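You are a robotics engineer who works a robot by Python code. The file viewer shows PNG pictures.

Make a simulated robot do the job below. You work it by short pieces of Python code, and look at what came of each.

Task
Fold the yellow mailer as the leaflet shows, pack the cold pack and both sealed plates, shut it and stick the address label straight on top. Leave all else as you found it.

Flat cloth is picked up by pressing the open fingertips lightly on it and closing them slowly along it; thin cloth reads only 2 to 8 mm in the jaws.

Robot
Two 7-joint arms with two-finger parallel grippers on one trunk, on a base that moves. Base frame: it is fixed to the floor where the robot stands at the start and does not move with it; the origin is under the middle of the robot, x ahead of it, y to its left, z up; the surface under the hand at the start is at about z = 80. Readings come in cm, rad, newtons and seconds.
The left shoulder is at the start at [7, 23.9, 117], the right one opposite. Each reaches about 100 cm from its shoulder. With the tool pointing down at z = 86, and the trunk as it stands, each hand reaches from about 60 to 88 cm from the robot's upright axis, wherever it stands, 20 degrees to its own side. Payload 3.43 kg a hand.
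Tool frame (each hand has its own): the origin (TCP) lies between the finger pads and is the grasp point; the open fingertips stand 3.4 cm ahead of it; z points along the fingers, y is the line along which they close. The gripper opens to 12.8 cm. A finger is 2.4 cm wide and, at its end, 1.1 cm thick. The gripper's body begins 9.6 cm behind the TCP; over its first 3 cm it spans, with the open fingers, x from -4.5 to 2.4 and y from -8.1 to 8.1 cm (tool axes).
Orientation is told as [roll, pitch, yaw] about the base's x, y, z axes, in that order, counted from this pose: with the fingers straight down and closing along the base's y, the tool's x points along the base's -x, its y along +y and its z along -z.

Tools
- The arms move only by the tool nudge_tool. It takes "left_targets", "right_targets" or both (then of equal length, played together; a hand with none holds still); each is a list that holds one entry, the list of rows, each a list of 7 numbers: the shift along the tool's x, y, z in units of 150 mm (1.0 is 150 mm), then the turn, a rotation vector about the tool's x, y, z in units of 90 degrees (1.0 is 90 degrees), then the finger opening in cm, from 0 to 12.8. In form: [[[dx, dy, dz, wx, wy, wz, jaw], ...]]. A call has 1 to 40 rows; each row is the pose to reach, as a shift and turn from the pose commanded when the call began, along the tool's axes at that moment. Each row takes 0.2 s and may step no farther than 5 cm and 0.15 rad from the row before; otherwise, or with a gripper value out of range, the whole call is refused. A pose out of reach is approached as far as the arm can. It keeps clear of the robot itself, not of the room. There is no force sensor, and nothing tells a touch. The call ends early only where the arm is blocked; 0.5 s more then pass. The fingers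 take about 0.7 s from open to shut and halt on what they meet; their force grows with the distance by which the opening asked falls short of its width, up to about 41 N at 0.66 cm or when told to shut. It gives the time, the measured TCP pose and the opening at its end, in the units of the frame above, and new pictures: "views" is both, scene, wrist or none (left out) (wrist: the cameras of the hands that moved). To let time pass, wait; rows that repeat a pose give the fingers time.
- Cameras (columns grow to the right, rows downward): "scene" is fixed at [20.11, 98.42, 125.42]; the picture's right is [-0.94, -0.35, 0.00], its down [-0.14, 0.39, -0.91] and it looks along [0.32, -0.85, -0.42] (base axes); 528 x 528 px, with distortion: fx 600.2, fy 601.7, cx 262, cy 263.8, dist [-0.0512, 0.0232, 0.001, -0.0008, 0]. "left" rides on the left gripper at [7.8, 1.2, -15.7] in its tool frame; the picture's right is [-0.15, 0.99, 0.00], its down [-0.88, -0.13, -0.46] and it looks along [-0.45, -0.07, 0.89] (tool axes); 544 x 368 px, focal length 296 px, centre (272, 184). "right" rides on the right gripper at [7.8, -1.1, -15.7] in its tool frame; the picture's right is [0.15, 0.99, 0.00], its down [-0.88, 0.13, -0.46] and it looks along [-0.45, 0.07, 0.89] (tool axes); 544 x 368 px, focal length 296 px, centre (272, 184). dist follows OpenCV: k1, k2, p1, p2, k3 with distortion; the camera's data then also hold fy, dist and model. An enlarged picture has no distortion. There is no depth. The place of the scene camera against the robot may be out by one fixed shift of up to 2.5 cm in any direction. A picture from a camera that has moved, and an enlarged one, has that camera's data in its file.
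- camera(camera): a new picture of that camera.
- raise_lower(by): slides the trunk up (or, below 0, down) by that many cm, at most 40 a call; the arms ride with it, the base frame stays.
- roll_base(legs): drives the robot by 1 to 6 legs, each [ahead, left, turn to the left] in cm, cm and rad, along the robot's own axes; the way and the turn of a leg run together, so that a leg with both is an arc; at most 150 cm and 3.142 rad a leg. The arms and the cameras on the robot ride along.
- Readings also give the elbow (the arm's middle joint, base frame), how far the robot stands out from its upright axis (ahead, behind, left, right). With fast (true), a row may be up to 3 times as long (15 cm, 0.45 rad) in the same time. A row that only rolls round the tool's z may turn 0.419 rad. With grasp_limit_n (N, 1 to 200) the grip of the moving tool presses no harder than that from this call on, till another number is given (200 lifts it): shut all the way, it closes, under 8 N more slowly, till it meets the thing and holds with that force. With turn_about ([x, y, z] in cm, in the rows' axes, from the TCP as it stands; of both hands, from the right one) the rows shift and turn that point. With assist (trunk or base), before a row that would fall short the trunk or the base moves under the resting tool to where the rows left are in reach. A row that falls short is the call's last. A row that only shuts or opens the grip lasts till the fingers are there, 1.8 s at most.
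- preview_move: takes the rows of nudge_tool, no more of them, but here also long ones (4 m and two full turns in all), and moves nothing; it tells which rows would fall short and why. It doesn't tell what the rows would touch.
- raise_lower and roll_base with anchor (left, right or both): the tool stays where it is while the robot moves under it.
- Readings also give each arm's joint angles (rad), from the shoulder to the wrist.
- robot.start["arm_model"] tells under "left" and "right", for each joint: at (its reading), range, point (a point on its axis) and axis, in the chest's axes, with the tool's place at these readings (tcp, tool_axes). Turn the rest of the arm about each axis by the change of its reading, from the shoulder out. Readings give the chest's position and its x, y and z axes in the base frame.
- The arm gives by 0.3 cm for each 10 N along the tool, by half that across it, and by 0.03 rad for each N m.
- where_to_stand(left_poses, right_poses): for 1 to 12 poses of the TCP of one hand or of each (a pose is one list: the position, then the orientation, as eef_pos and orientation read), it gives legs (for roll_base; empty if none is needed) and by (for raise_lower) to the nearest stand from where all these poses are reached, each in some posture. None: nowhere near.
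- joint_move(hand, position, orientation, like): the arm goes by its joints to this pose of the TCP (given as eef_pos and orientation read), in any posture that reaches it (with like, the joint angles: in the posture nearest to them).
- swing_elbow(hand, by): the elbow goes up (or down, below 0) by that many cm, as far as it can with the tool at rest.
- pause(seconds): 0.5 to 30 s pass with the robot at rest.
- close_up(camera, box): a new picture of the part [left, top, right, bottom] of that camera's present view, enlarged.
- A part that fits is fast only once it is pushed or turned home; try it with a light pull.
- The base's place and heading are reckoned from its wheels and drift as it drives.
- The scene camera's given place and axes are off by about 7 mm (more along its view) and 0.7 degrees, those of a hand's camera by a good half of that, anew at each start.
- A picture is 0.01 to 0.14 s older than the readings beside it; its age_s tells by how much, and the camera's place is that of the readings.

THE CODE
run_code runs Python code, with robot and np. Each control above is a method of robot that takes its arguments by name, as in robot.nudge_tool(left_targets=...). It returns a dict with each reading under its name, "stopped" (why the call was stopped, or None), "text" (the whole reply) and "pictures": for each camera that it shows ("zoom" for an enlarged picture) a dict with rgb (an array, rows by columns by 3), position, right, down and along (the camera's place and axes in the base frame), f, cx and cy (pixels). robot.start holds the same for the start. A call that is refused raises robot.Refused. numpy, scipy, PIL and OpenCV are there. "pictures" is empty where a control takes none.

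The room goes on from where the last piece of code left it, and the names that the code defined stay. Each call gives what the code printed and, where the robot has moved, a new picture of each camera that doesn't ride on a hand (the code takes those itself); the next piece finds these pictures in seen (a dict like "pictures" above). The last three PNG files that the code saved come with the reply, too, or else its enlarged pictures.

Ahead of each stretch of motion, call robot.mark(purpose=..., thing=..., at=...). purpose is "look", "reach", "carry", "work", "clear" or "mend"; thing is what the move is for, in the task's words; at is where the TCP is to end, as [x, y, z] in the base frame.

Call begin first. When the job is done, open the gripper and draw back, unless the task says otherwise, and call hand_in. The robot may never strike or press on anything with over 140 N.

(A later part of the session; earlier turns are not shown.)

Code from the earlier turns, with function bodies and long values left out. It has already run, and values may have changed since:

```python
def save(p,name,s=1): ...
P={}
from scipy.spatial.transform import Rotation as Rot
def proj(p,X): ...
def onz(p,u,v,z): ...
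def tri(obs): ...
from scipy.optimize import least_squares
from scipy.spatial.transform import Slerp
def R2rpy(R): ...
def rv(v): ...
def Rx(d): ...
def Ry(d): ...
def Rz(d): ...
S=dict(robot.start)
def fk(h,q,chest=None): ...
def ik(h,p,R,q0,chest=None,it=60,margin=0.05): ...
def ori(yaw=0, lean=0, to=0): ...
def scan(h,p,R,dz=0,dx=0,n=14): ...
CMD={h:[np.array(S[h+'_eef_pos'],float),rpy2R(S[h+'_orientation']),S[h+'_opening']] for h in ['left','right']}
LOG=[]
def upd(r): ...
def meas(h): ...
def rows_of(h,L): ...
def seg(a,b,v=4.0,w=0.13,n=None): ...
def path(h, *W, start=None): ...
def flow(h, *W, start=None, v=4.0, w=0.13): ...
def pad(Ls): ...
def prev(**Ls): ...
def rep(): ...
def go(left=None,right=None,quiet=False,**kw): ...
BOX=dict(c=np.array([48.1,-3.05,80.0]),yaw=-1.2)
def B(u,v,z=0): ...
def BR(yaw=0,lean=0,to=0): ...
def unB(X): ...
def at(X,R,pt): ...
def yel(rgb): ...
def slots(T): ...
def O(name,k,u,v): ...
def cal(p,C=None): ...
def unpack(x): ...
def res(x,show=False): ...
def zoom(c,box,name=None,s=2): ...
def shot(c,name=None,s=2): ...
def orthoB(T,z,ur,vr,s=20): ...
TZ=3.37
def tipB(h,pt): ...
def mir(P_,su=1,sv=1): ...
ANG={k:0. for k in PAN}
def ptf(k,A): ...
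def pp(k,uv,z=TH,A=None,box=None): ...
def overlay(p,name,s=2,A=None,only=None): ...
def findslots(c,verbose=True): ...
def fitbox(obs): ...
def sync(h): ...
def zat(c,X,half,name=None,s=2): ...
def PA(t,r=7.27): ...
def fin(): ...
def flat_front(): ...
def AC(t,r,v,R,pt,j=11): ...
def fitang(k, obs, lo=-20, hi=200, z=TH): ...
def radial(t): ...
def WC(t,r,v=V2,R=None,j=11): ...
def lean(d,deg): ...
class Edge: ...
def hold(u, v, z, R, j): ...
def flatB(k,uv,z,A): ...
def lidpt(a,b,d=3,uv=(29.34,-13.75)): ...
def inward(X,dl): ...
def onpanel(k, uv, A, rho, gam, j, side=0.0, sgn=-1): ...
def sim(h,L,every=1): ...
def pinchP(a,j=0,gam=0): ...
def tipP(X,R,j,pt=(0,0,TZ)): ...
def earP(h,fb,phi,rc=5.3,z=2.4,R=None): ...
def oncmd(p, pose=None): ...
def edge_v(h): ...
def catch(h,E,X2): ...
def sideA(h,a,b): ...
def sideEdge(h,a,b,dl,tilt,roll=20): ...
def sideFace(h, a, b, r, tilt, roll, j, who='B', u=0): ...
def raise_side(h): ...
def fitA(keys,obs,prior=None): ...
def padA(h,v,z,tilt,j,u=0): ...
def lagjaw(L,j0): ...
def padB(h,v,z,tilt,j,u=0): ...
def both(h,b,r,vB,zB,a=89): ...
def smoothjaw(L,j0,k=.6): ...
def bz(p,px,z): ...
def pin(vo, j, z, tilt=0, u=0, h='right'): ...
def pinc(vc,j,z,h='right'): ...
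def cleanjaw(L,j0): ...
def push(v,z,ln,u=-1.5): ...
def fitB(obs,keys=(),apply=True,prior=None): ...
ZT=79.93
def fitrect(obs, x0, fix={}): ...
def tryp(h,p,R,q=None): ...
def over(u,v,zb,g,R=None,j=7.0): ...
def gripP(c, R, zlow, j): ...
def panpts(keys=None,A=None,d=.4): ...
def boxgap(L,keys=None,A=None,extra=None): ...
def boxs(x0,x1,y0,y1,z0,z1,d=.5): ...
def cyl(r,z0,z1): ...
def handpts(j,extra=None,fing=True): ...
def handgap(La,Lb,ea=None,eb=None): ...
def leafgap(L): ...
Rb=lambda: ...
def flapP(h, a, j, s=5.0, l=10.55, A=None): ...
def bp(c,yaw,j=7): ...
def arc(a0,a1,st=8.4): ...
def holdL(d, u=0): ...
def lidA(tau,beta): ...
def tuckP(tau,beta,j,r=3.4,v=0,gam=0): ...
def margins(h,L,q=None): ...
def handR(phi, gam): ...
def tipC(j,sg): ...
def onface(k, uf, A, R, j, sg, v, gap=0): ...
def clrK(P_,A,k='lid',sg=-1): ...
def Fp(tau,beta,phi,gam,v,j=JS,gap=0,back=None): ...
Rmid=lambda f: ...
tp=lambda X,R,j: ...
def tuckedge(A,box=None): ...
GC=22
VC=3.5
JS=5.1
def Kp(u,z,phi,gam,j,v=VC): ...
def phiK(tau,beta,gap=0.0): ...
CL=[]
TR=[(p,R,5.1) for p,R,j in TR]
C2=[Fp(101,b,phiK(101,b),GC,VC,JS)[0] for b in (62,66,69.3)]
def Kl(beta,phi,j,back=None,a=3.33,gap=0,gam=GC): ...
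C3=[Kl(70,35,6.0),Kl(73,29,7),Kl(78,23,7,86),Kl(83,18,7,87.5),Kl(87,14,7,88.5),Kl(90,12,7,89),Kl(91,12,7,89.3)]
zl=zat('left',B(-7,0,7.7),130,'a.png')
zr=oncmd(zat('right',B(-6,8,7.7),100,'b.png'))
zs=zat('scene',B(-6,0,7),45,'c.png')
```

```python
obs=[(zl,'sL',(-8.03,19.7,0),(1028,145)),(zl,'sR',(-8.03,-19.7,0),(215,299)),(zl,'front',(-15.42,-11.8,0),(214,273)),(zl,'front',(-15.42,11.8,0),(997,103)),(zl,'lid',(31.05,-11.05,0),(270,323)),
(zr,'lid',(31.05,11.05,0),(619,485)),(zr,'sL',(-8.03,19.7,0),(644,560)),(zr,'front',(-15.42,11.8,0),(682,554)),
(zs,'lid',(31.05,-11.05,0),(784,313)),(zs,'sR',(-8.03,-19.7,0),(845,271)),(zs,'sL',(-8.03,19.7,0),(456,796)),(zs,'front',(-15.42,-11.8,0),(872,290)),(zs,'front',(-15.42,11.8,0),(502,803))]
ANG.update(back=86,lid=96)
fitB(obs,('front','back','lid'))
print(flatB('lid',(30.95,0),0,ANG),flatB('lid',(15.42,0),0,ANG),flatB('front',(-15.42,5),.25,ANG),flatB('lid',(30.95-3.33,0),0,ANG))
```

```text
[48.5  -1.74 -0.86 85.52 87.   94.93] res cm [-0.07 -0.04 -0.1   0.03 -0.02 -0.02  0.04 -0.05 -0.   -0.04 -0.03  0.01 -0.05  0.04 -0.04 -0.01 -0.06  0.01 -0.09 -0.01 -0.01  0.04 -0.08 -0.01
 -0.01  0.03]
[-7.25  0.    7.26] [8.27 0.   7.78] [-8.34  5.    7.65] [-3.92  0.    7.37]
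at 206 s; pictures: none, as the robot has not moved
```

```python
def Kz(u,z,j,phi=12):
    R=handR(phi,GC); return (at(B(u,VC,z),R,[1.1,-j/2,TZ]),R,j)
p,R,j=CMD['right']; print(unB(p+R@[1.1,-j/2,TZ]))
SQ=[Kz(-4.2,7.3,5.8),Kz(-4.2,7.0,4.7),Kz(-4.45,6.9,4.0),Kz(-4.72,6.9,3.35),Kz(-4.72,6.9,3.35)]
go(right=SQ)
zl=zat('left',B(-7,0,7.7),130,'a.png'); zs=zat('scene',B(0,0,7),80,'b.png')
```

```text
[-4.2   3.5   7.58]
left pos [48.89 12.16 90.42] err [0.19 0.18 0.72] rot err [-1.01 -0.31 -0.23] jaw 0.0 / 0 q [ 1.35  0.83 -1.89  2.02 -1.7   0.71 -2.03]
right pos [41.35  1.74 90.49] err [-0.1   0.11  0.55] rot err [ 0.16 -0.82 -0.02] jaw 3.62 / 3.35 q [ 0.77  0.45 -1.33  2.27  0.68 -1.51 -0.01]
t 207.8 chest [0.16, 0.09, 131.41] base [-0.07, -0.1, 0.003]
at 208 s; pictures: scene, a.png, b.png
```

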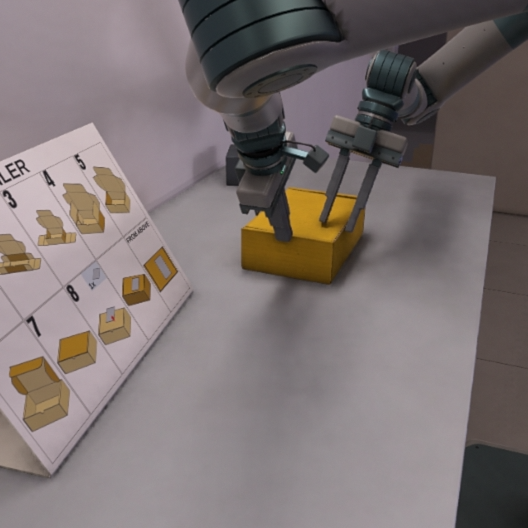

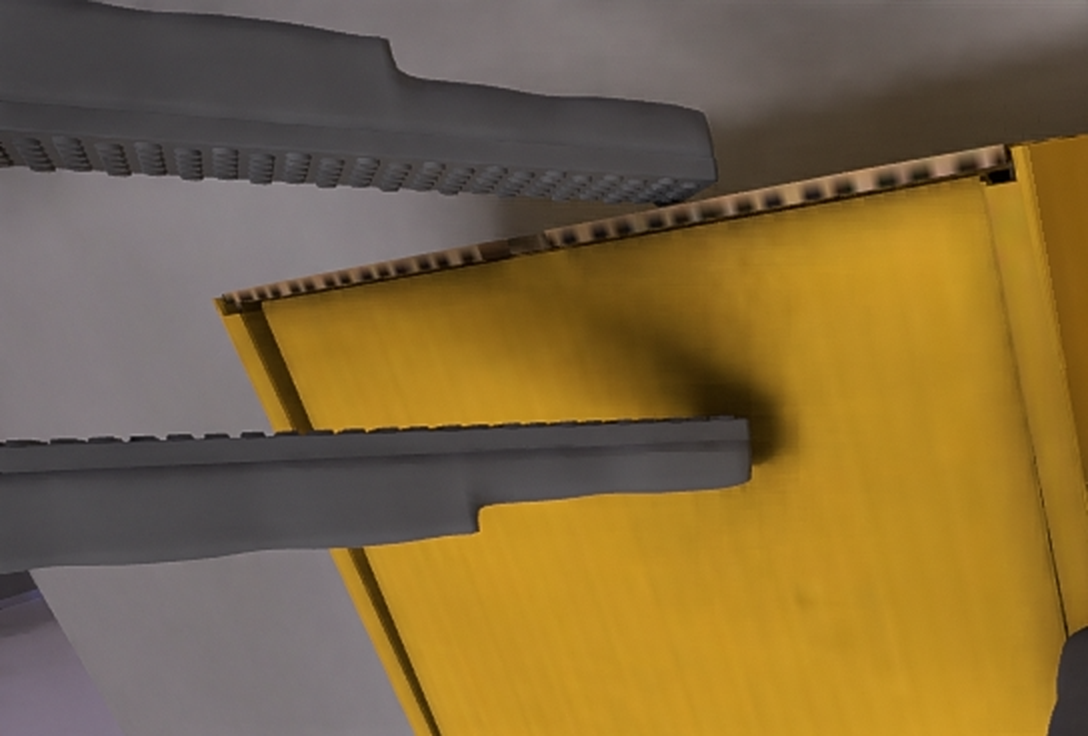

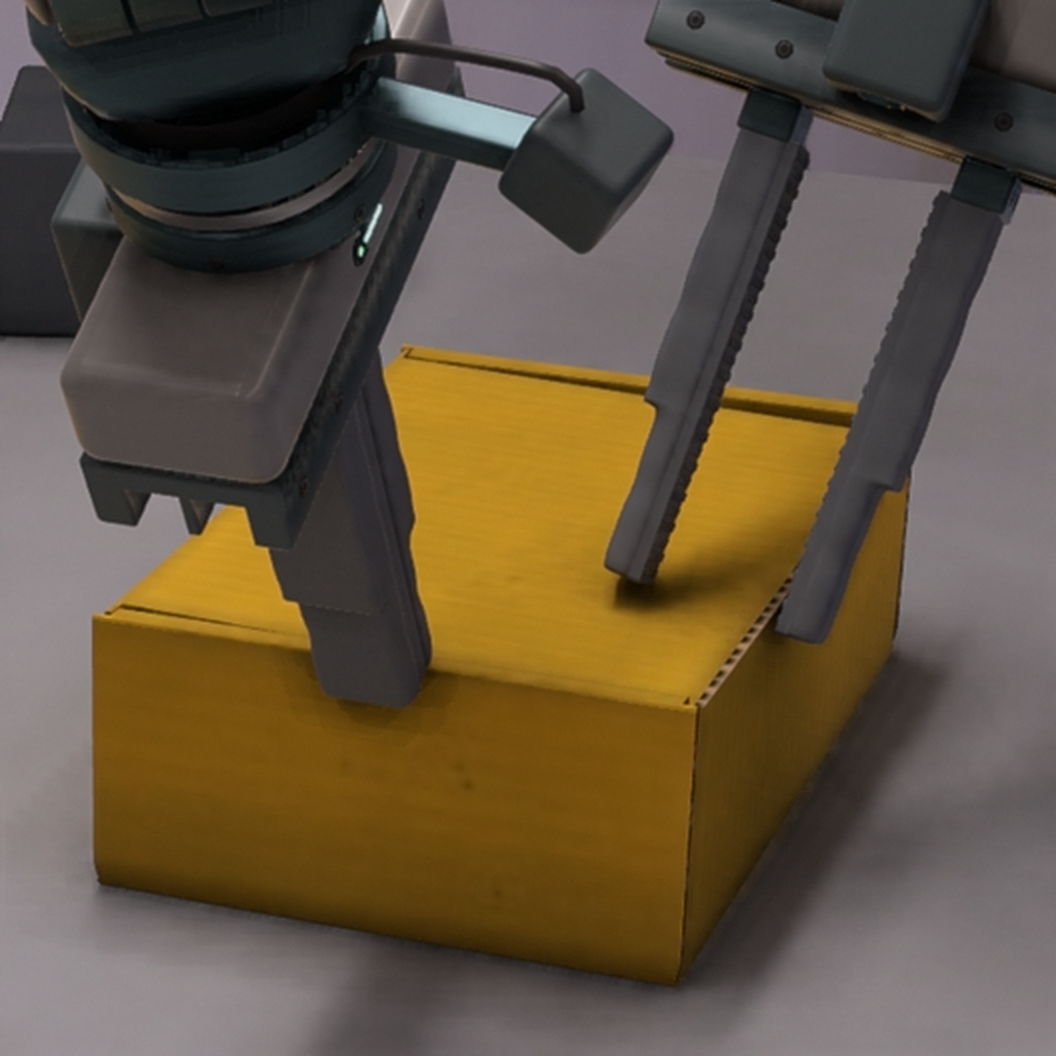

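```python
RL=[Kz(-4.7,7.1,4.4),Kz(-4.6,8.2,5.2),Kz(-4.3,11,5.2)]
robot.mark(purpose='clear',thing='lid of the mailer',at=RL[-1][0].tolist())
go(right=RL)
zl=zat('left',B(-7,0,7.7),130,'a.png'); zs=zat('scene',B(0,0,7),80,'b.png'); zd=zat('left',np.array([72,-40,86.]),50,'c.png')
```

```text
left pos [48.89 12.16 90.42] err [0.19 0.18 0.72] rot err [-1.01 -0.31 -0.23] jaw 0.0 / 0 q [ 1.35  0.83 -1.89  2.03 -1.71  0.71 -2.02]
right pos [40.97  1.71 93.73] err [ 0.    0.08 -0.12] rot err [-0.26  0.27  0.02] jaw 5.21 / 5.2 q [ 0.81  0.43 -1.29  2.33  0.75 -1.59  0.04]
t 209.1 chest [0.34, 0.1, 131.34] base [-0.07, -0.1, 0.003]
at 209 s; pictures: scene, a.png, b.png, c.png
```

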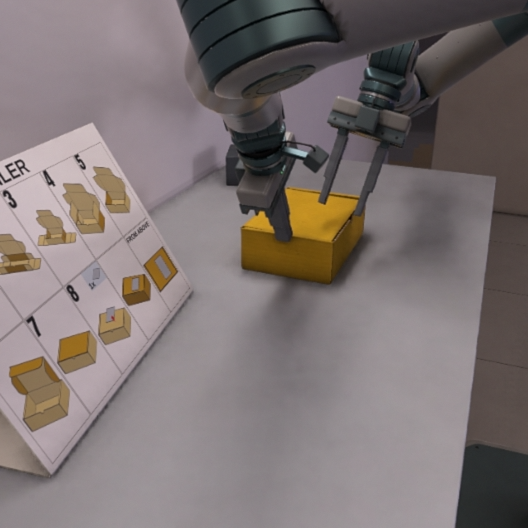

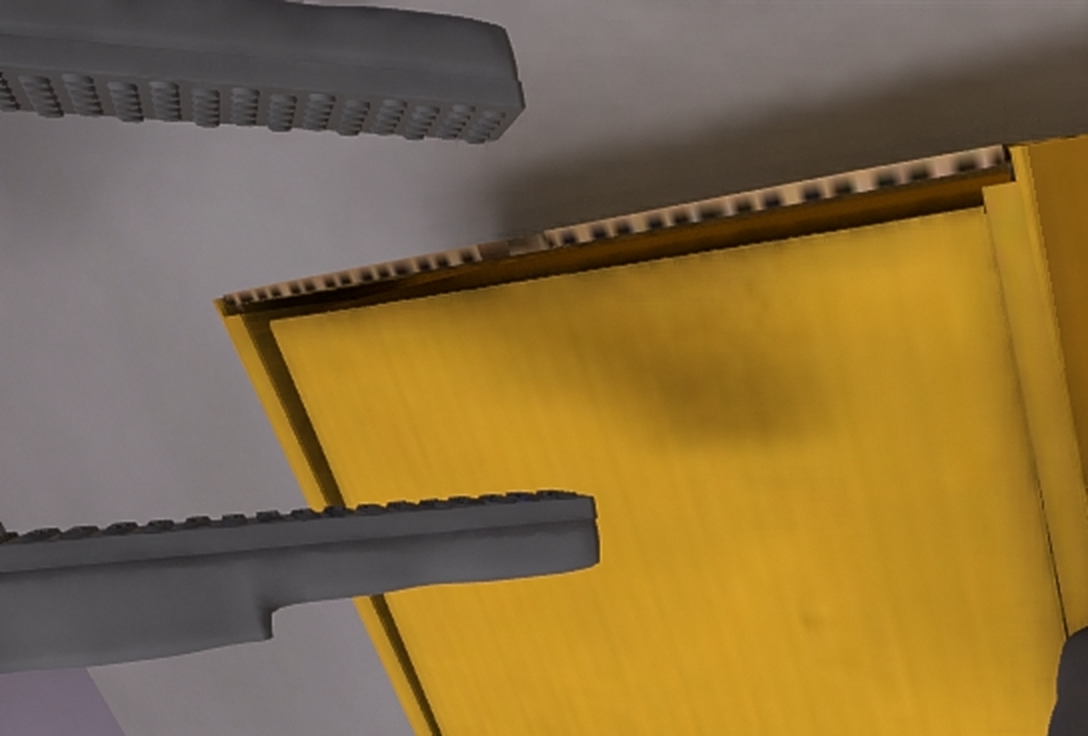

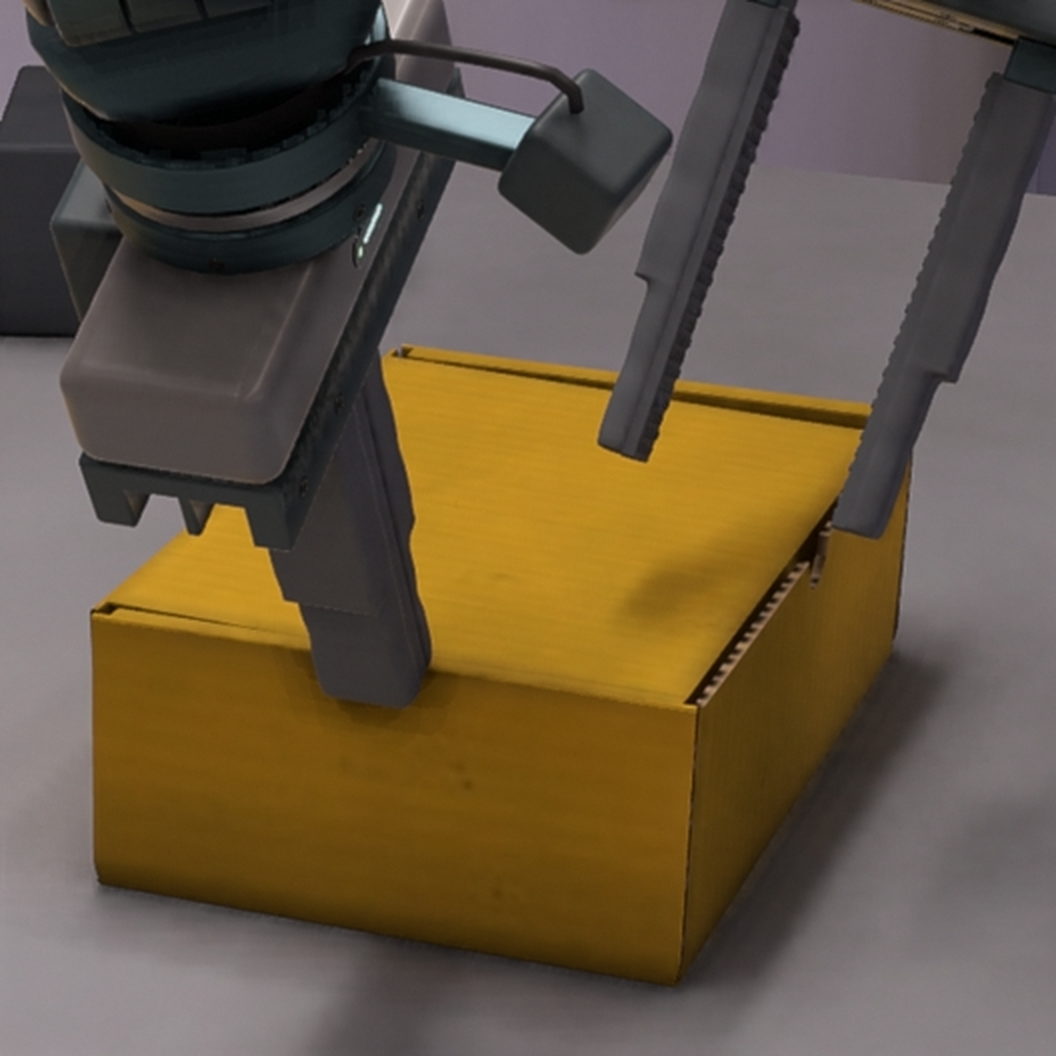

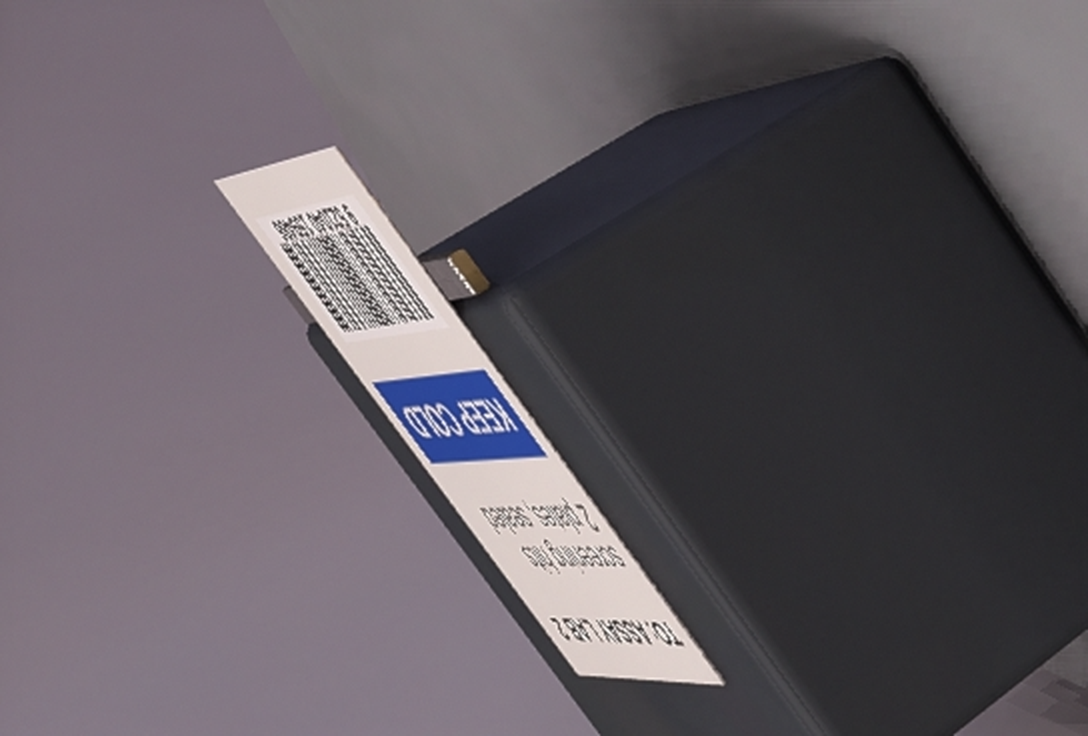

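```python
base=[(zl,'sL',(-8.03,19.7,0),(1028,144)),(zl,'sR',(-8.03,-19.7,0),(214,298)),(zs,'sL',(-8.03,19.7,0),(696,708)),(zs,'sL',(8.03,19.7,0),(95,613)),(zs,'sR',(8.03,-19.7,0),(403,347)),
(zl,'front',(-15.42,-11.8,0),(222,296)),(zl,'front',(-15.42,11.8,0),(1002,145))]
ANG['front']=90
fitB(base+[(zl,'lid',(31.05,-11.05,0),(262,302))],('front','back','lid'),apply=False,prior=lambda A:[(A['back']+A['lid']-181.9)/3])
fitB(base+[(zl,'lid',(31.05,-11.05,0),(269,320))],('front','back','lid'),prior=lambda A:[(A['back']+A['lid']-181.9)/3])
z2=zat('scene',B(8,10,7),25,'a.png'); z3=zat('left',B(-7.7,11,7.5),45,'b.png')
```

```text
[48.48 -1.73 -0.97 89.64 90.12 91.86] res cm [-0.05 -0.01 -0.09  0.02 -0.    0.02 -0.06  0.04 -0.07 -0.02  0.02 -0.02  0.08 -0.   -0.02  0.01  0.03]
[48.48 -1.74 -0.97 89.64 87.06 94.86] res cm [-0.05 -0.01 -0.1   0.02 -0.    0.02 -0.06  0.04 -0.07 -0.02  0.02 -0.02  0.08 -0.   -0.    0.    0.  ]
at 209 s; pictures: a.png, b.png
```

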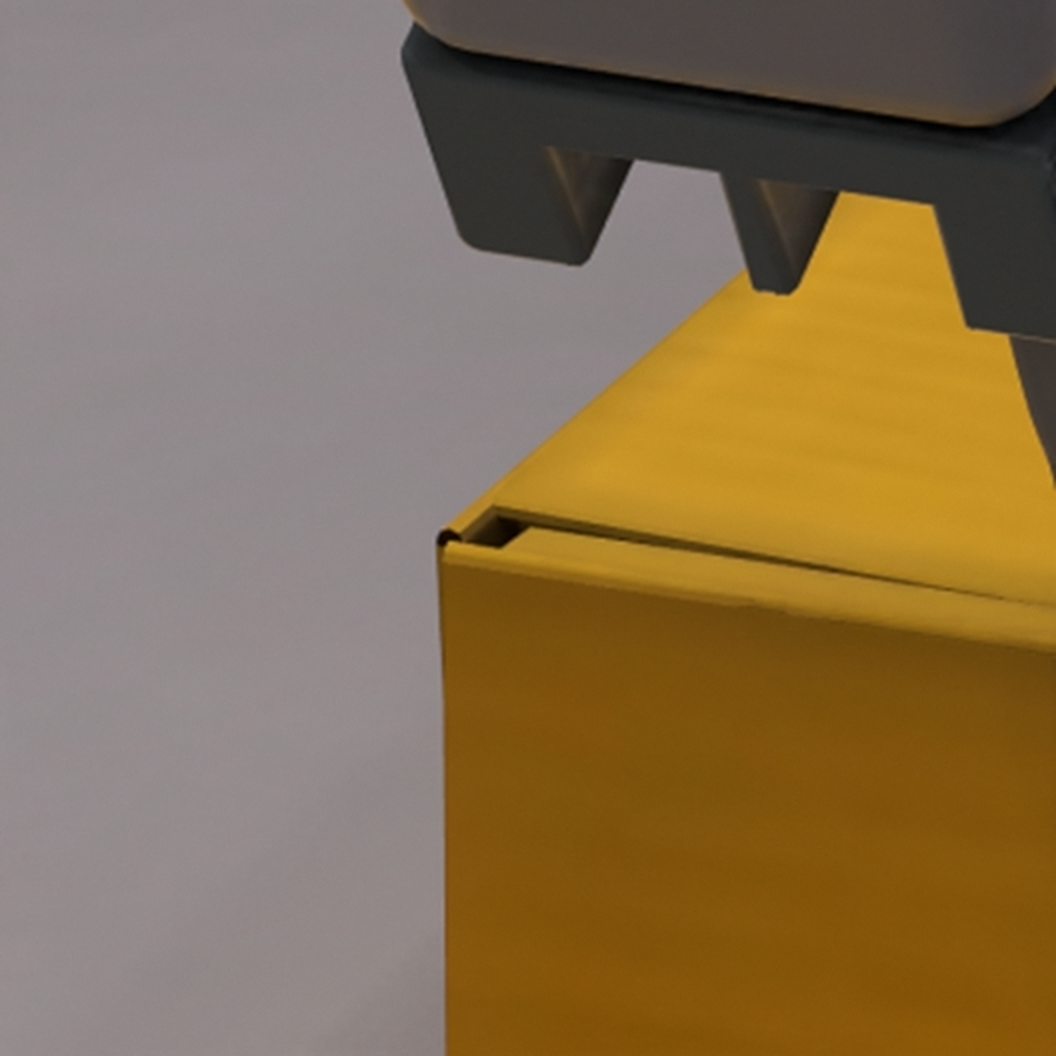

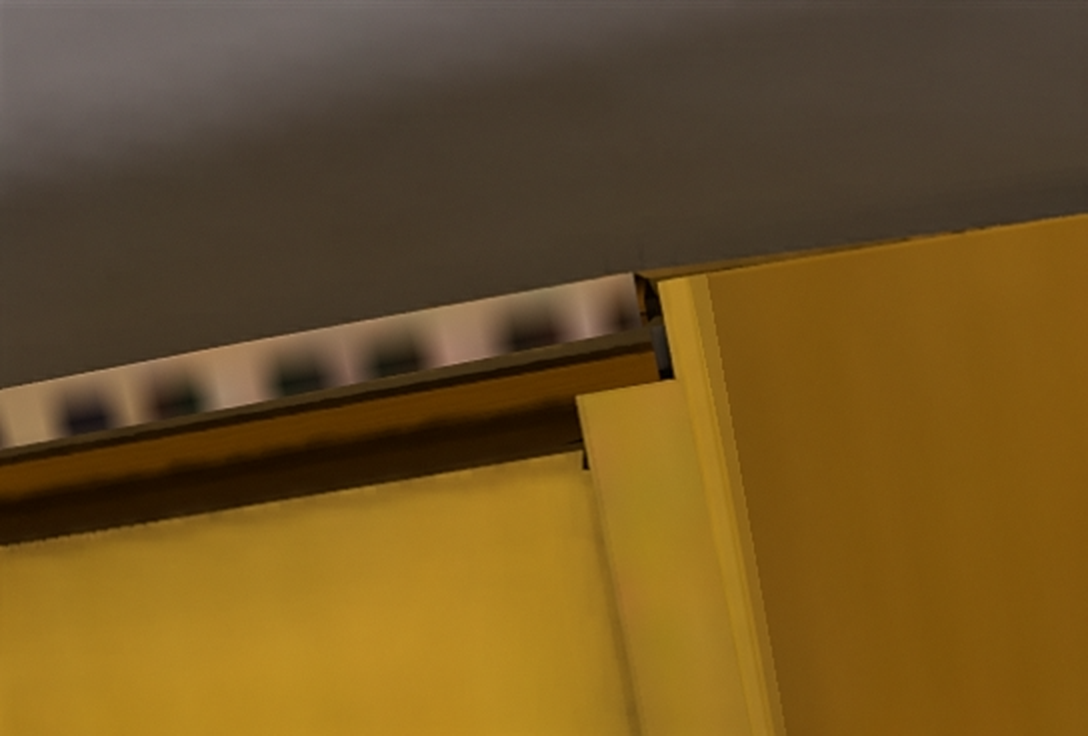

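```python
zsd=zat('scene',np.array([73,-40,86.]),44,'a.png')
for px in [(215,181),(335,146),(724,685),(579,675),(452,298),(422,262)]:
    print([onz(zd,px[0]/2,px[1]/2,z).round(2) for z in (87.4,87.6,87.8)])
print(zd['position'])
p0=cal(dict(P['right'],cam='right')); save(p0,'b.png',2)
```

```text
[array([ 67.98, -46.1 ,  87.4 ]), array([ 67.63, -45.23,  87.6 ]), array([ 67.29, -44.37,  87.8 ])]
[array([ 65.56, -38.79,  87.4 ]), array([ 65.25, -38.02,  87.6 ]), array([ 64.94, -37.25,  87.8 ])]
[array([ 76.65, -35.44,  87.4 ]), array([ 76.2 , -34.71,  87.6 ]), array([ 75.74, -33.98,  87.8 ])]
[array([ 79.05, -42.74,  87.4 ]), array([ 78.57, -41.91,  87.6 ]), array([ 78.08, -41.09,  87.8 ])]
[array([ 68.48, -37.54,  87.4 ]), array([ 68.13, -36.78,  87.6 ]), array([ 67.78, -36.02,  87.8 ])]
[array([ 67.81, -37.94,  87.4 ]), array([ 67.46, -37.18,  87.6 ]), array([ 67.12, -36.42,  87.8 ])]
[ 41.07  21.62 103.05]
at 209 s; pictures: a.png, b.png
```

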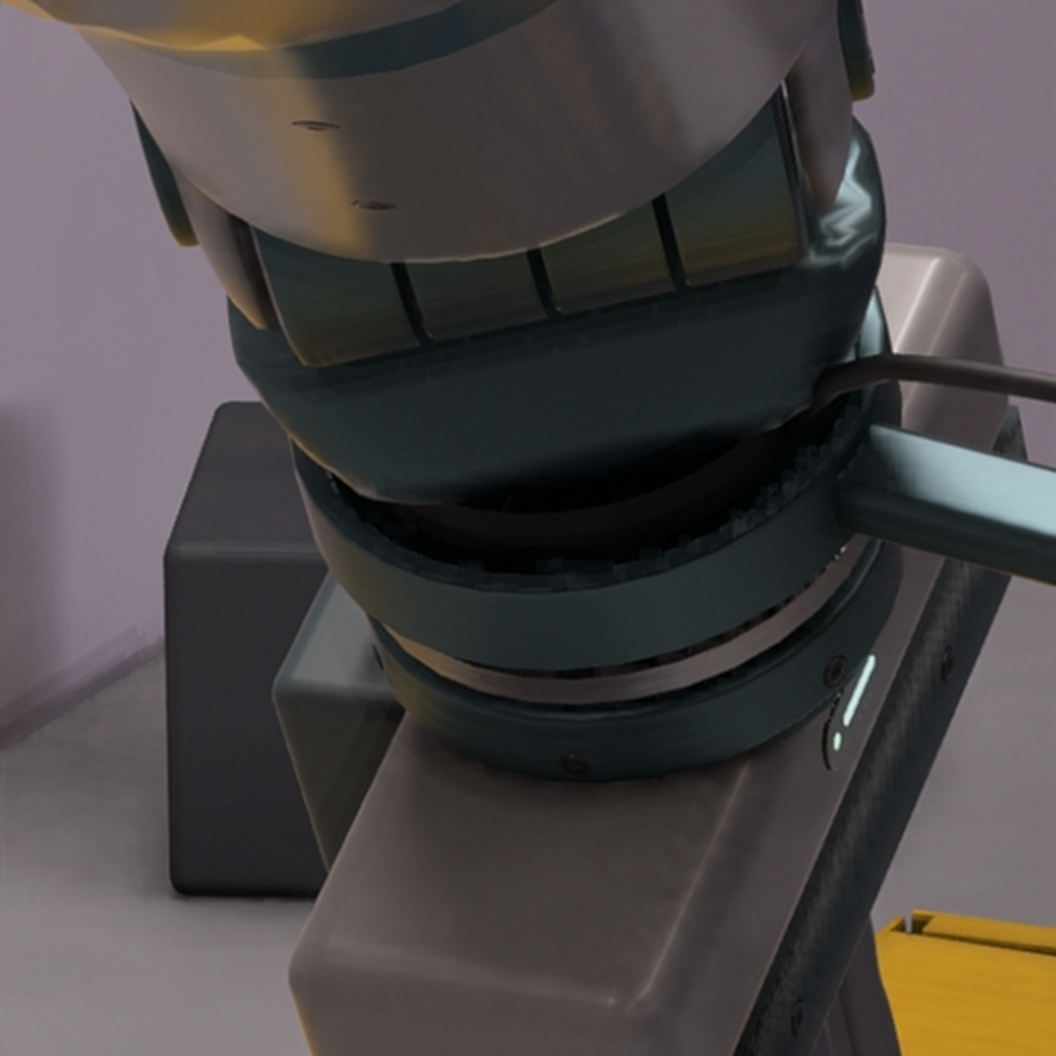

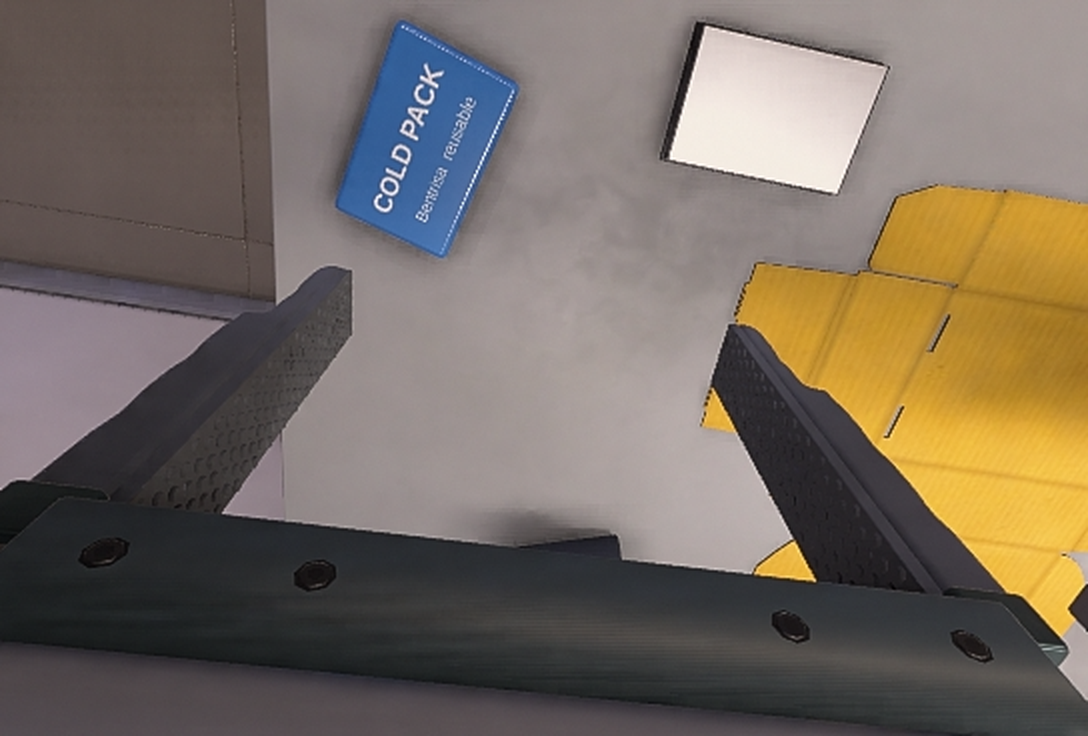

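```python
LAB={'n':np.array([66.38,-41.85,87.6]),'yaw':17.2}; LL_,LW_=11.43,7.62
def labR(yaw,pitch): return Rz(yaw)@rv(np.array([0,1.,0])*np.radians(pitch))   # x along the label, far end down by pitch
def labP(n,yaw,pitch,dl,j,depth=1.55,back=0,up=0):
    # n: middle of the label's near edge
    Rl=labR(yaw,pitch); d=np.radians(dl); z=Rl@[np.cos(d),np.sin(d),0]; y=-Rl[:,2]; R=np.c_[np.cross(y,z),y,z]
    return (at(n+Rl@[depth,0,up]-back*z,R,[0,0,TZ]),R,j)
def lidpt(u,v=0):
    Rp,t=ptf('lid',ANG); a=flatB('lid',(15.42,0),0,ANG); b=flatB('lid',(30.95,0),0,ANG); return B(u,v,np.interp(u,[b[0],a[0]],[b[2],a[2]]))
UC=0.5
def labOn(pitch,gap=0):
    far=lidpt(UC+LL_/2)+[0,0,gap]; return far-labR(BOX['yaw'],pitch)@[LL_,0,0]
print(S.keys()); print(LOG[-1][:1500])
for dl in (0,15,25,35):
    g=labP(LAB['n'],LAB['yaw'],7,dl,3); pre=labP(LAB['n'],LAB['yaw'],7,dl,3,back=5); pl_=labP(labOn(10),BOX['yaw'],10,dl,0)
    L1=flow('right',pre)+path('right',g,start=pre); m,e,q=margins('right',L1); pts=fk('right',q)[2]
    L2=flow('right',(g[0]+[-3,0,4],g[1],0),(pl_[0]+[0,0,3],pl_[1],0),pl_,start=g); m2,e2,q2=margins('right',L2,q); pts2=fk('right',q2)[2]
    print(dl,m,e,q.round(2),pts[3].round(0),pts[5].round(0)); print('   ',m2,e2,q2.round(2),pts2[3].round(0),pts2[5].round(0))
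    prev(right=L1+L2)
```

```text
dict_keys(['stopped', 'text', 'time', 'left_eef_pos', 'left_orientation', 'left_opening', 'left_joint angles', 'left_elbow', 'right_eef_pos', 'right_orientation', 'right_opening', 'right_joint angles', 'right_elbow', 'trunk travel left (down, up)', 'robot x, y, heading', 'stands out', 'chest position', 'chest axes', 'pictures', 'arm_model', "left joints allow a turn about the tool's z of", "right joints allow a turn about the tool's z of"])
time: 209.1
left_eef_pos: [48.89, 12.16, 90.42]
left_orientation: [-0.541, -0.006, -0.032]
left_opening: 0.0
left_joint angles: [1.349, 0.827, -1.888, 2.028, -1.705, 0.714, -2.021]
left_elbow: [37.42, 53.25, 123.56]
right_eef_pos: [40.97, 1.71, 93.73]
right_orientation: [-0.22, -0.371, 1.638]
right_opening: 5.21
right_joint angles: [0.815, 0.433, -1.293, 2.327, 0.754, -1.587, 0.035]
right_elbow: [36.94, -38.92, 104.2]
right joints allow a turn about the tool's z of: [3.491, -4.363]
trunk travel left (down, up): [-79.4, 14.6]
robot x, y, heading: [-0.07, -0.1, 0.003]
stands out: [54.7, 29.9, 61.3, 46.5]
chest position: [0.34, 0.1, 131.34]
chest axes: [[1.0, 0.0, -0.0026], [0.0, 1.0, -0.0008], [0.0026, 0.0008, 1.0]]
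0 [1.13 0.94 1.25 0.1  0.91 0.48 1.66] 0.001 [ 0.16  0.97 -0.7   1.54 -1.95 -0.31  1.34] [ 14. -58. 106.] [ 42. -49.  91.]
    [0.97 0.6  1.55 0.24 1.04 0.88 1.82] 0.001 [-0.18  0.21 -1.01  2.08 -1.29 -1.1  -0.36] [  1. -30.  89.] [18. -1. 94.]
preview 31 every row is in reach
15 [1.07 0.96 1.27 0.12 2.18 0.51 2.7 ] 0.001 [ 0.1   0.79 -0.25  1.33 -0.58  0.57 -0.25] [ 13. -53. 101.] [ 45. -56.  91.]
    [0.81 0.64 1.78 0.23 1.81 1.3  2.36] 0.001 [-0.35  0.24 -0.75  2.17 -1.05 -0.62 -0.54] [ -5. -32.  91.] [19. -8. 94.]
preview 31 every row is in reach
25 [1.36 0.96 1.28 0.13 2.17 0.53 2.42] 0.001 [ 0.38  0.95 -0.78  1.13 -0.05  0.78 -0.55] [ 19. -57. 108.] [ 48. -59.  90.]
    [0.7  0.56 1.82 0.23 2.57 1.31 1.7 ] 0.0 [-0.45  0.15 -0.49  2.19 -0.29 -0.31 -1.29] [ -9. -29.  92.] [ 21. -13.  94.]
preview 32 every row is in reach
35 [1.79 0.97 0.88 0.14 2.16 0.54 2.19] 0.001 [ 0.86  0.95 -1.67  0.87  0.46  1.12 -0.75] [ 28. -57. 113.] [ 51. -63.  90.]
    [1.44 1.11 0.74 0.25 0.74 0.9  0.03] 0.001 [ 0.6   0.71 -1.83  2.18  2.06  1.08 -2.9 ] [ 26. -49. 103.] [ 23. -17.  93.]
preview 32 every row is in reach
at 209 s; pictures: scene
```

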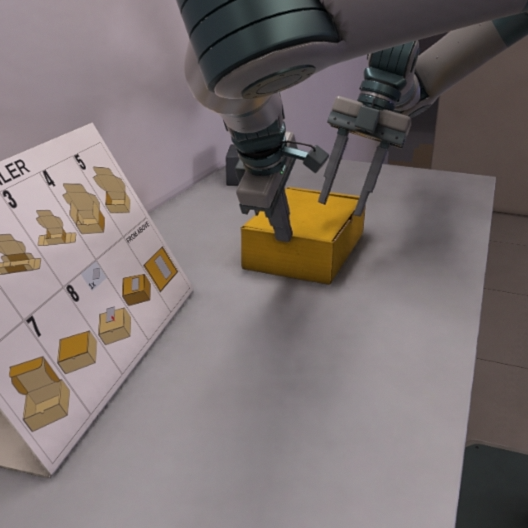

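```python
pre=labP(LAB['n'],LAB['yaw'],7,0,3,depth=2.0,back=4.5)
Rmid=lambda f: Slerp([0,1],Rot.from_matrix([CMD['right'][1],pre[1]]))(f).as_matrix()
LR=flow('right',(np.array([42.5,-10,95.5]),Rmid(.2),4),(np.array([48,-30,95]),Rmid(.6),3),(np.array([55,-42.5,90.8]),Rmid(.92),3),pre,v=3.8)
print(len(LR),boxgap(LR),[round(float((p+handpts(j)@R.T)[:,2].min()-ZT),1) for p,R,j in LR]); print(margins('right',LR))
if prev(right=LR) and min(boxgap(LR))>1.5:
    robot.mark(purpose='reach',thing='address label',at=labP(LAB['n'],LAB['yaw'],7,0,3,depth=2.0)[0].tolist())
    go(right=LR)
    pr=oncmd(shot('right','a.png')); zr=oncmd(zat('right',LAB['n']+[3,1,0],110,'b.png')); zd=zat('left',np.array([67,-42,87.]),45,'c.png')
```

```text
15 [3.0, 3.1, 3.4, 3.2, 3.7, 5.2, 8.0, 11.1, 14.2, 17.6, 21.1, 24.2, 26.3, 27.4, 28.5] [10.2, 10.7, 11.0, 10.9, 10.9, 10.9, 10.9, 10.9, 10.9, 10.6, 9.8, 8.8, 6.8, 5.0, 3.0]
(array([1.22, 0.94, 1.28, 0.02, 1.11, 0.45, 1.77]), np.float64(0.062), array([ 0.18,  1.11, -0.88,  1.62, -1.75, -0.48,  1.23]))
preview 15 right hand would fall short: row 4, 5, 6, 7, 8, 9 (row 4: joint 4 at its end (1 is at the shoulder); short by 3.4 cm and 0.087 rad; another posture of the arm reaches the last pose; with assist the robot looks for a place from which the rows are in reach)
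at 209 s; pictures: scene
```

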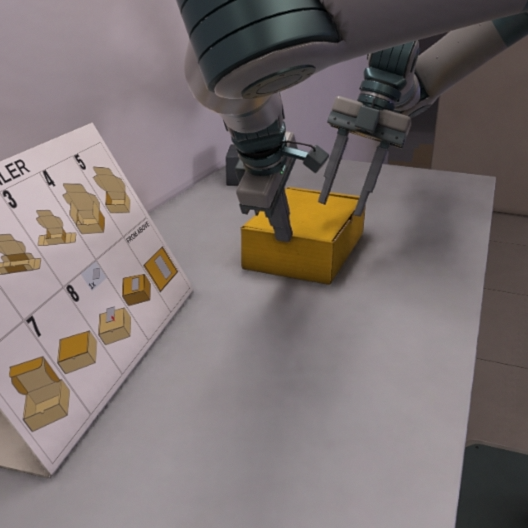

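```python
LR=flow('right',(np.array([46.5,-8,95.3]),Rmid(.16),4),(np.array([53.5,-27,94]),Rmid(.58),3),(np.array([57.5,-41,90.5]),Rmid(.92),3),pre,v=3.8)
print(len(LR),boxgap(LR),[round(float((p+handpts(j)@R.T)[:,2].min()-ZT),1) for p,R,j in LR]); print(margins('right',LR),min(handgap([holdL(0)],LR)))
if prev(right=LR) and min(boxgap(LR))>1.5:
    robot.mark(purpose='reach',thing='address label',at=labP(LAB['n'],LAB['yaw'],7,0,3,depth=2.0)[0].tolist())
    go(right=LR)
    pr=oncmd(shot('right','a.png')); zr=oncmd(zat('right',LAB['n']+[3,1,0],110,'b.png')); zd=zat('left',np.array([67,-42,87.]),45,'c.png')
```

```text
14 [2.7, 3.5, 3.6, 3.4, 2.9, 3.7, 6.1, 9.2, 12.5, 16.1, 19.8, 23.2, 26.0, 28.5] [10.2, 10.7, 10.9, 10.7, 10.6, 10.4, 10.2, 10.0, 9.7, 9.3, 8.7, 7.6, 5.5, 3.0]
(array([0.98, 0.93, 1.29, 0.11, 0.89, 0.47, 1.66]), np.float64(0.001), array([ 0.02,  1.02, -0.59,  1.62, -1.97, -0.33,  1.34])) 10.0
preview 14 every row is in reach
left pos [48.89 12.15 90.42] err [0.19 0.17 0.72] rot err [-0.72 -0.38 -0.22] jaw 0.0 / 0 q [ 1.35  0.83 -1.89  2.03 -1.7   0.72 -2.02]
right pos [ 60.92 -43.56  88.22] err [ 0.11  0.01 -0.1 ] rot err [ 0.03  0.29 -0.06] jaw 3.0 / 3.0 q [ 0.04  1.04 -0.64  1.64 -1.87 -0.36  1.26]
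t 213.2 chest [0.29, -0.06, 131.26] base [-0.07, -0.1, 0.003]
at 213 s; pictures: scene, a.png, b.png, c.png
```

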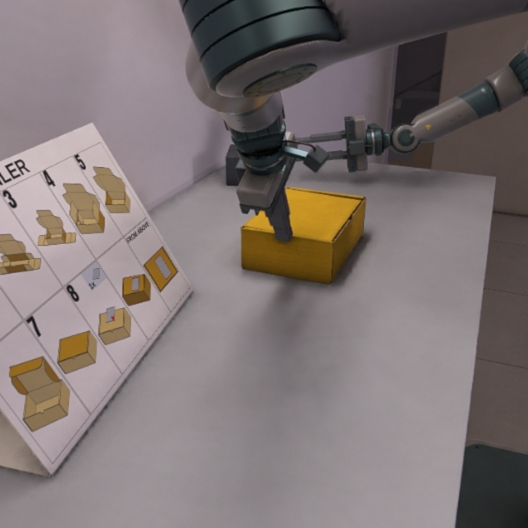

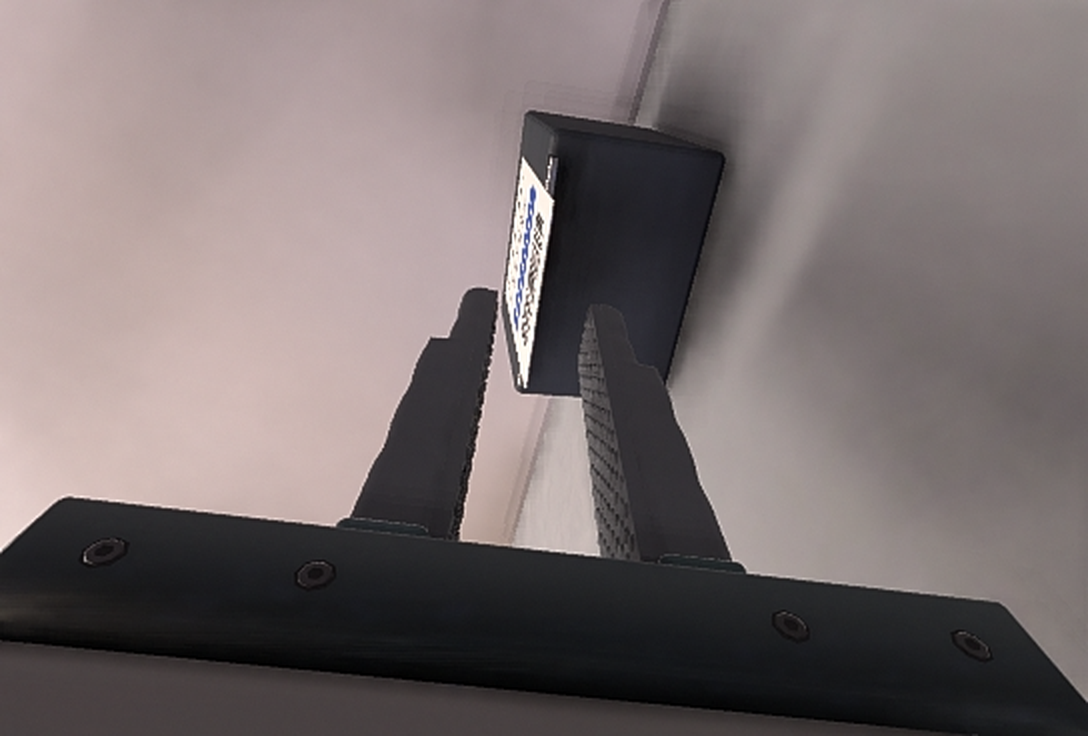

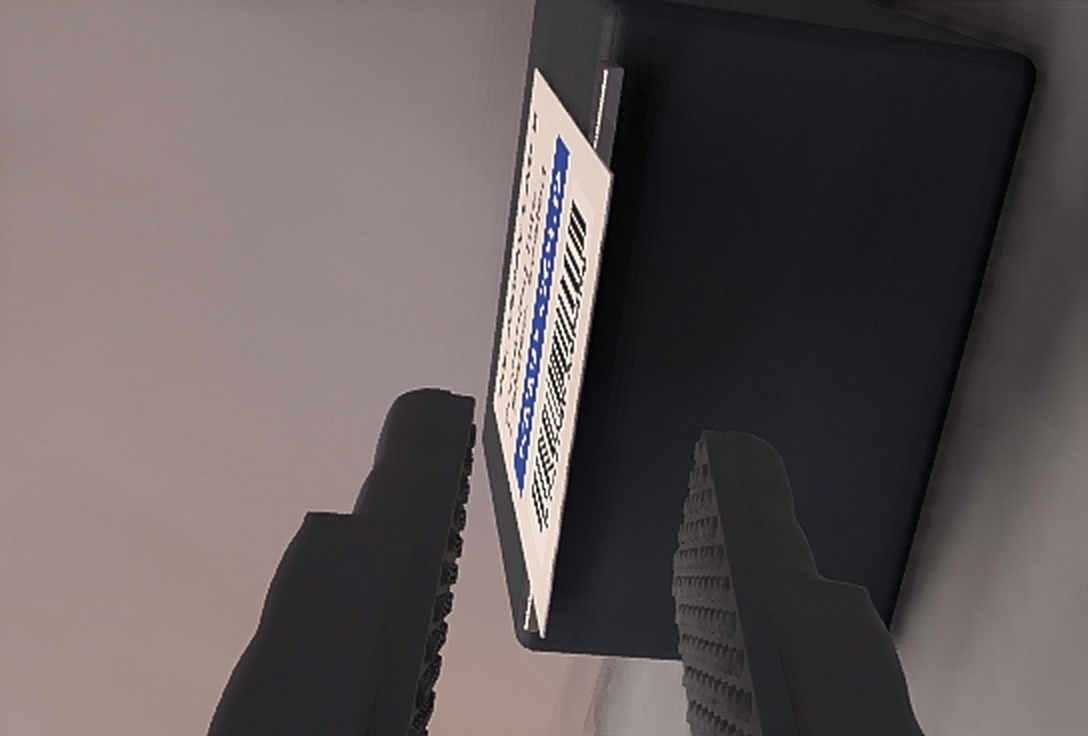

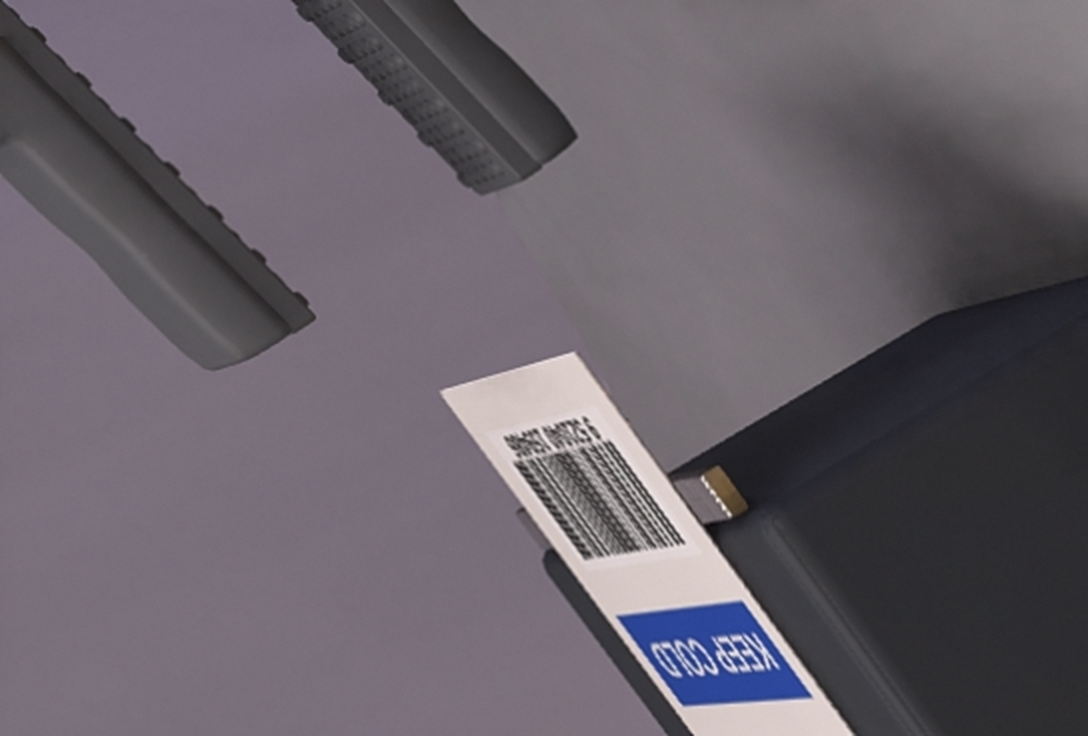

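```python
zd0=zat('left',np.array([72,-40,86.]),50)
pts={}
for n,a,b,zz in [('NR',(613,176),(440,392),zd),('NL',(543,638),(575,351),zd),('FR',(535,68),(579,675),zd0),('FL',(494,408),(724,685),zd0),('barR',(608,68),(516,511),zd),('barL',(526,628),(700,474),zd)]:
    X,r=tri([(zr,a[0]/2,a[1]/2),(zz,b[0]/2,b[1]/2)]); pts[n]=X; print(n,X.round(2),r)
n_=(pts['NR']+pts['NL'])/2; f_=(pts['FR']+pts['FL'])/2; d=f_-n_; print(n_,np.linalg.norm(d),np.degrees(np.arctan2(d[1],d[0])),np.linalg.norm(pts['NR']-pts['NL']),np.degrees(np.arctan2(*(pts['NL']-pts['NR'])[1::-1]))-90)
print([(pts[k]-n_)@d/np.linalg.norm(d) for k in('barR','barL')])
# right camera alone, with the label's size
def fl(x): 
    Rl=labR(x[3],0); return np.ravel([proj(zr,x[:3]+Rl@c)*2-px for c,px in [([0,-LW_/2,0],(613,176)),([0,LW_/2,0],(543,638)),([LL_,-LW_/2,0],(535,68)),([LL_,LW_/2,0],(494,408))]])
s=least_squares(fl,np.r_[n_,17]); print(s.x,s.fun.round(1))
```

```text
NR [ 67.72 -45.49  87.59] [array([2.1, 0.8]), array([-2.1,  1.4])]
NL [ 65.29 -38.18  87.59] [array([1.7, 0.7]), array([-2. ,  1.6])]
FR [ 78.6  -41.93  87.69] [array([2.4, 0.8]), array([-2.8,  2.1])]
FL [ 76.14 -34.6   87.69] [array([1.3, 0.4]), array([-1.8,  1.4])]
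barR [ 70.37 -45.89  87.5 ] [array([2.8, 1. ]), array([-2.9,  2. ])]
barL [ 67.23 -36.38  87.52] [array([2.1, 0.8]), array([-2.6,  2.1])]
[ 66.51 -41.83  87.59] 11.433022044551095 18.18469233034217 7.702161807245831 18.414905601424067
[np.float64(2.400936158090765), np.float64(2.3814132892474076)]
[ 66.24 -42.06  87.74  18.33] [-1.9 -1.3 -2.3  1.1  3.9  1.4  2.1 -1. ]
at 213 s; pictures: 653_zoom.png
```

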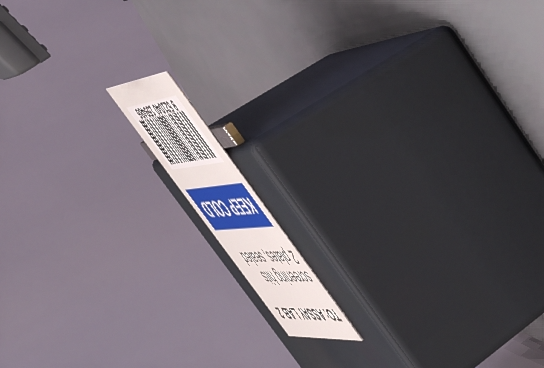

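```python
LAB={'n':np.array([66.3,-42.0,87.74]),'yaw':18.3}; PG=4.5
G=lambda j,back=0: labP(LAB['n'],LAB['yaw'],PG,0,j,depth=1.9,back=back,up=.15)
LR=[G(3,2.2),G(2.4,.6),G(1.6,0),G(0,0)]
go(right=LR,grasp_limit_n=22)
zr=oncmd(zat('right',LAB['n']+[3,1,0],110,'a.png')); zd=zat('left',np.array([70,-41,87.]),50,'b.png')
```

```text
left pos [48.89 12.15 90.41] err [0.19 0.17 0.71] rot err [-0.72 -0.38 -0.22] jaw 0.0 / 0 q [ 1.35  0.83 -1.89  2.02 -1.7   0.72 -2.02]
right pos [ 64.86 -42.36  88.03] err [-0.06  0.1   0.03] rot err [-0.04 -0.6  -0.12] jaw 0.01 / 0 q [ 0.2   0.98 -0.76  1.52 -2.01 -0.4   1.4 ]
t 215.1 chest [0.28, -0.04, 131.27] base [-0.07, -0.1, 0.003]
at 215 s; pictures: scene, a.png, b.png
```

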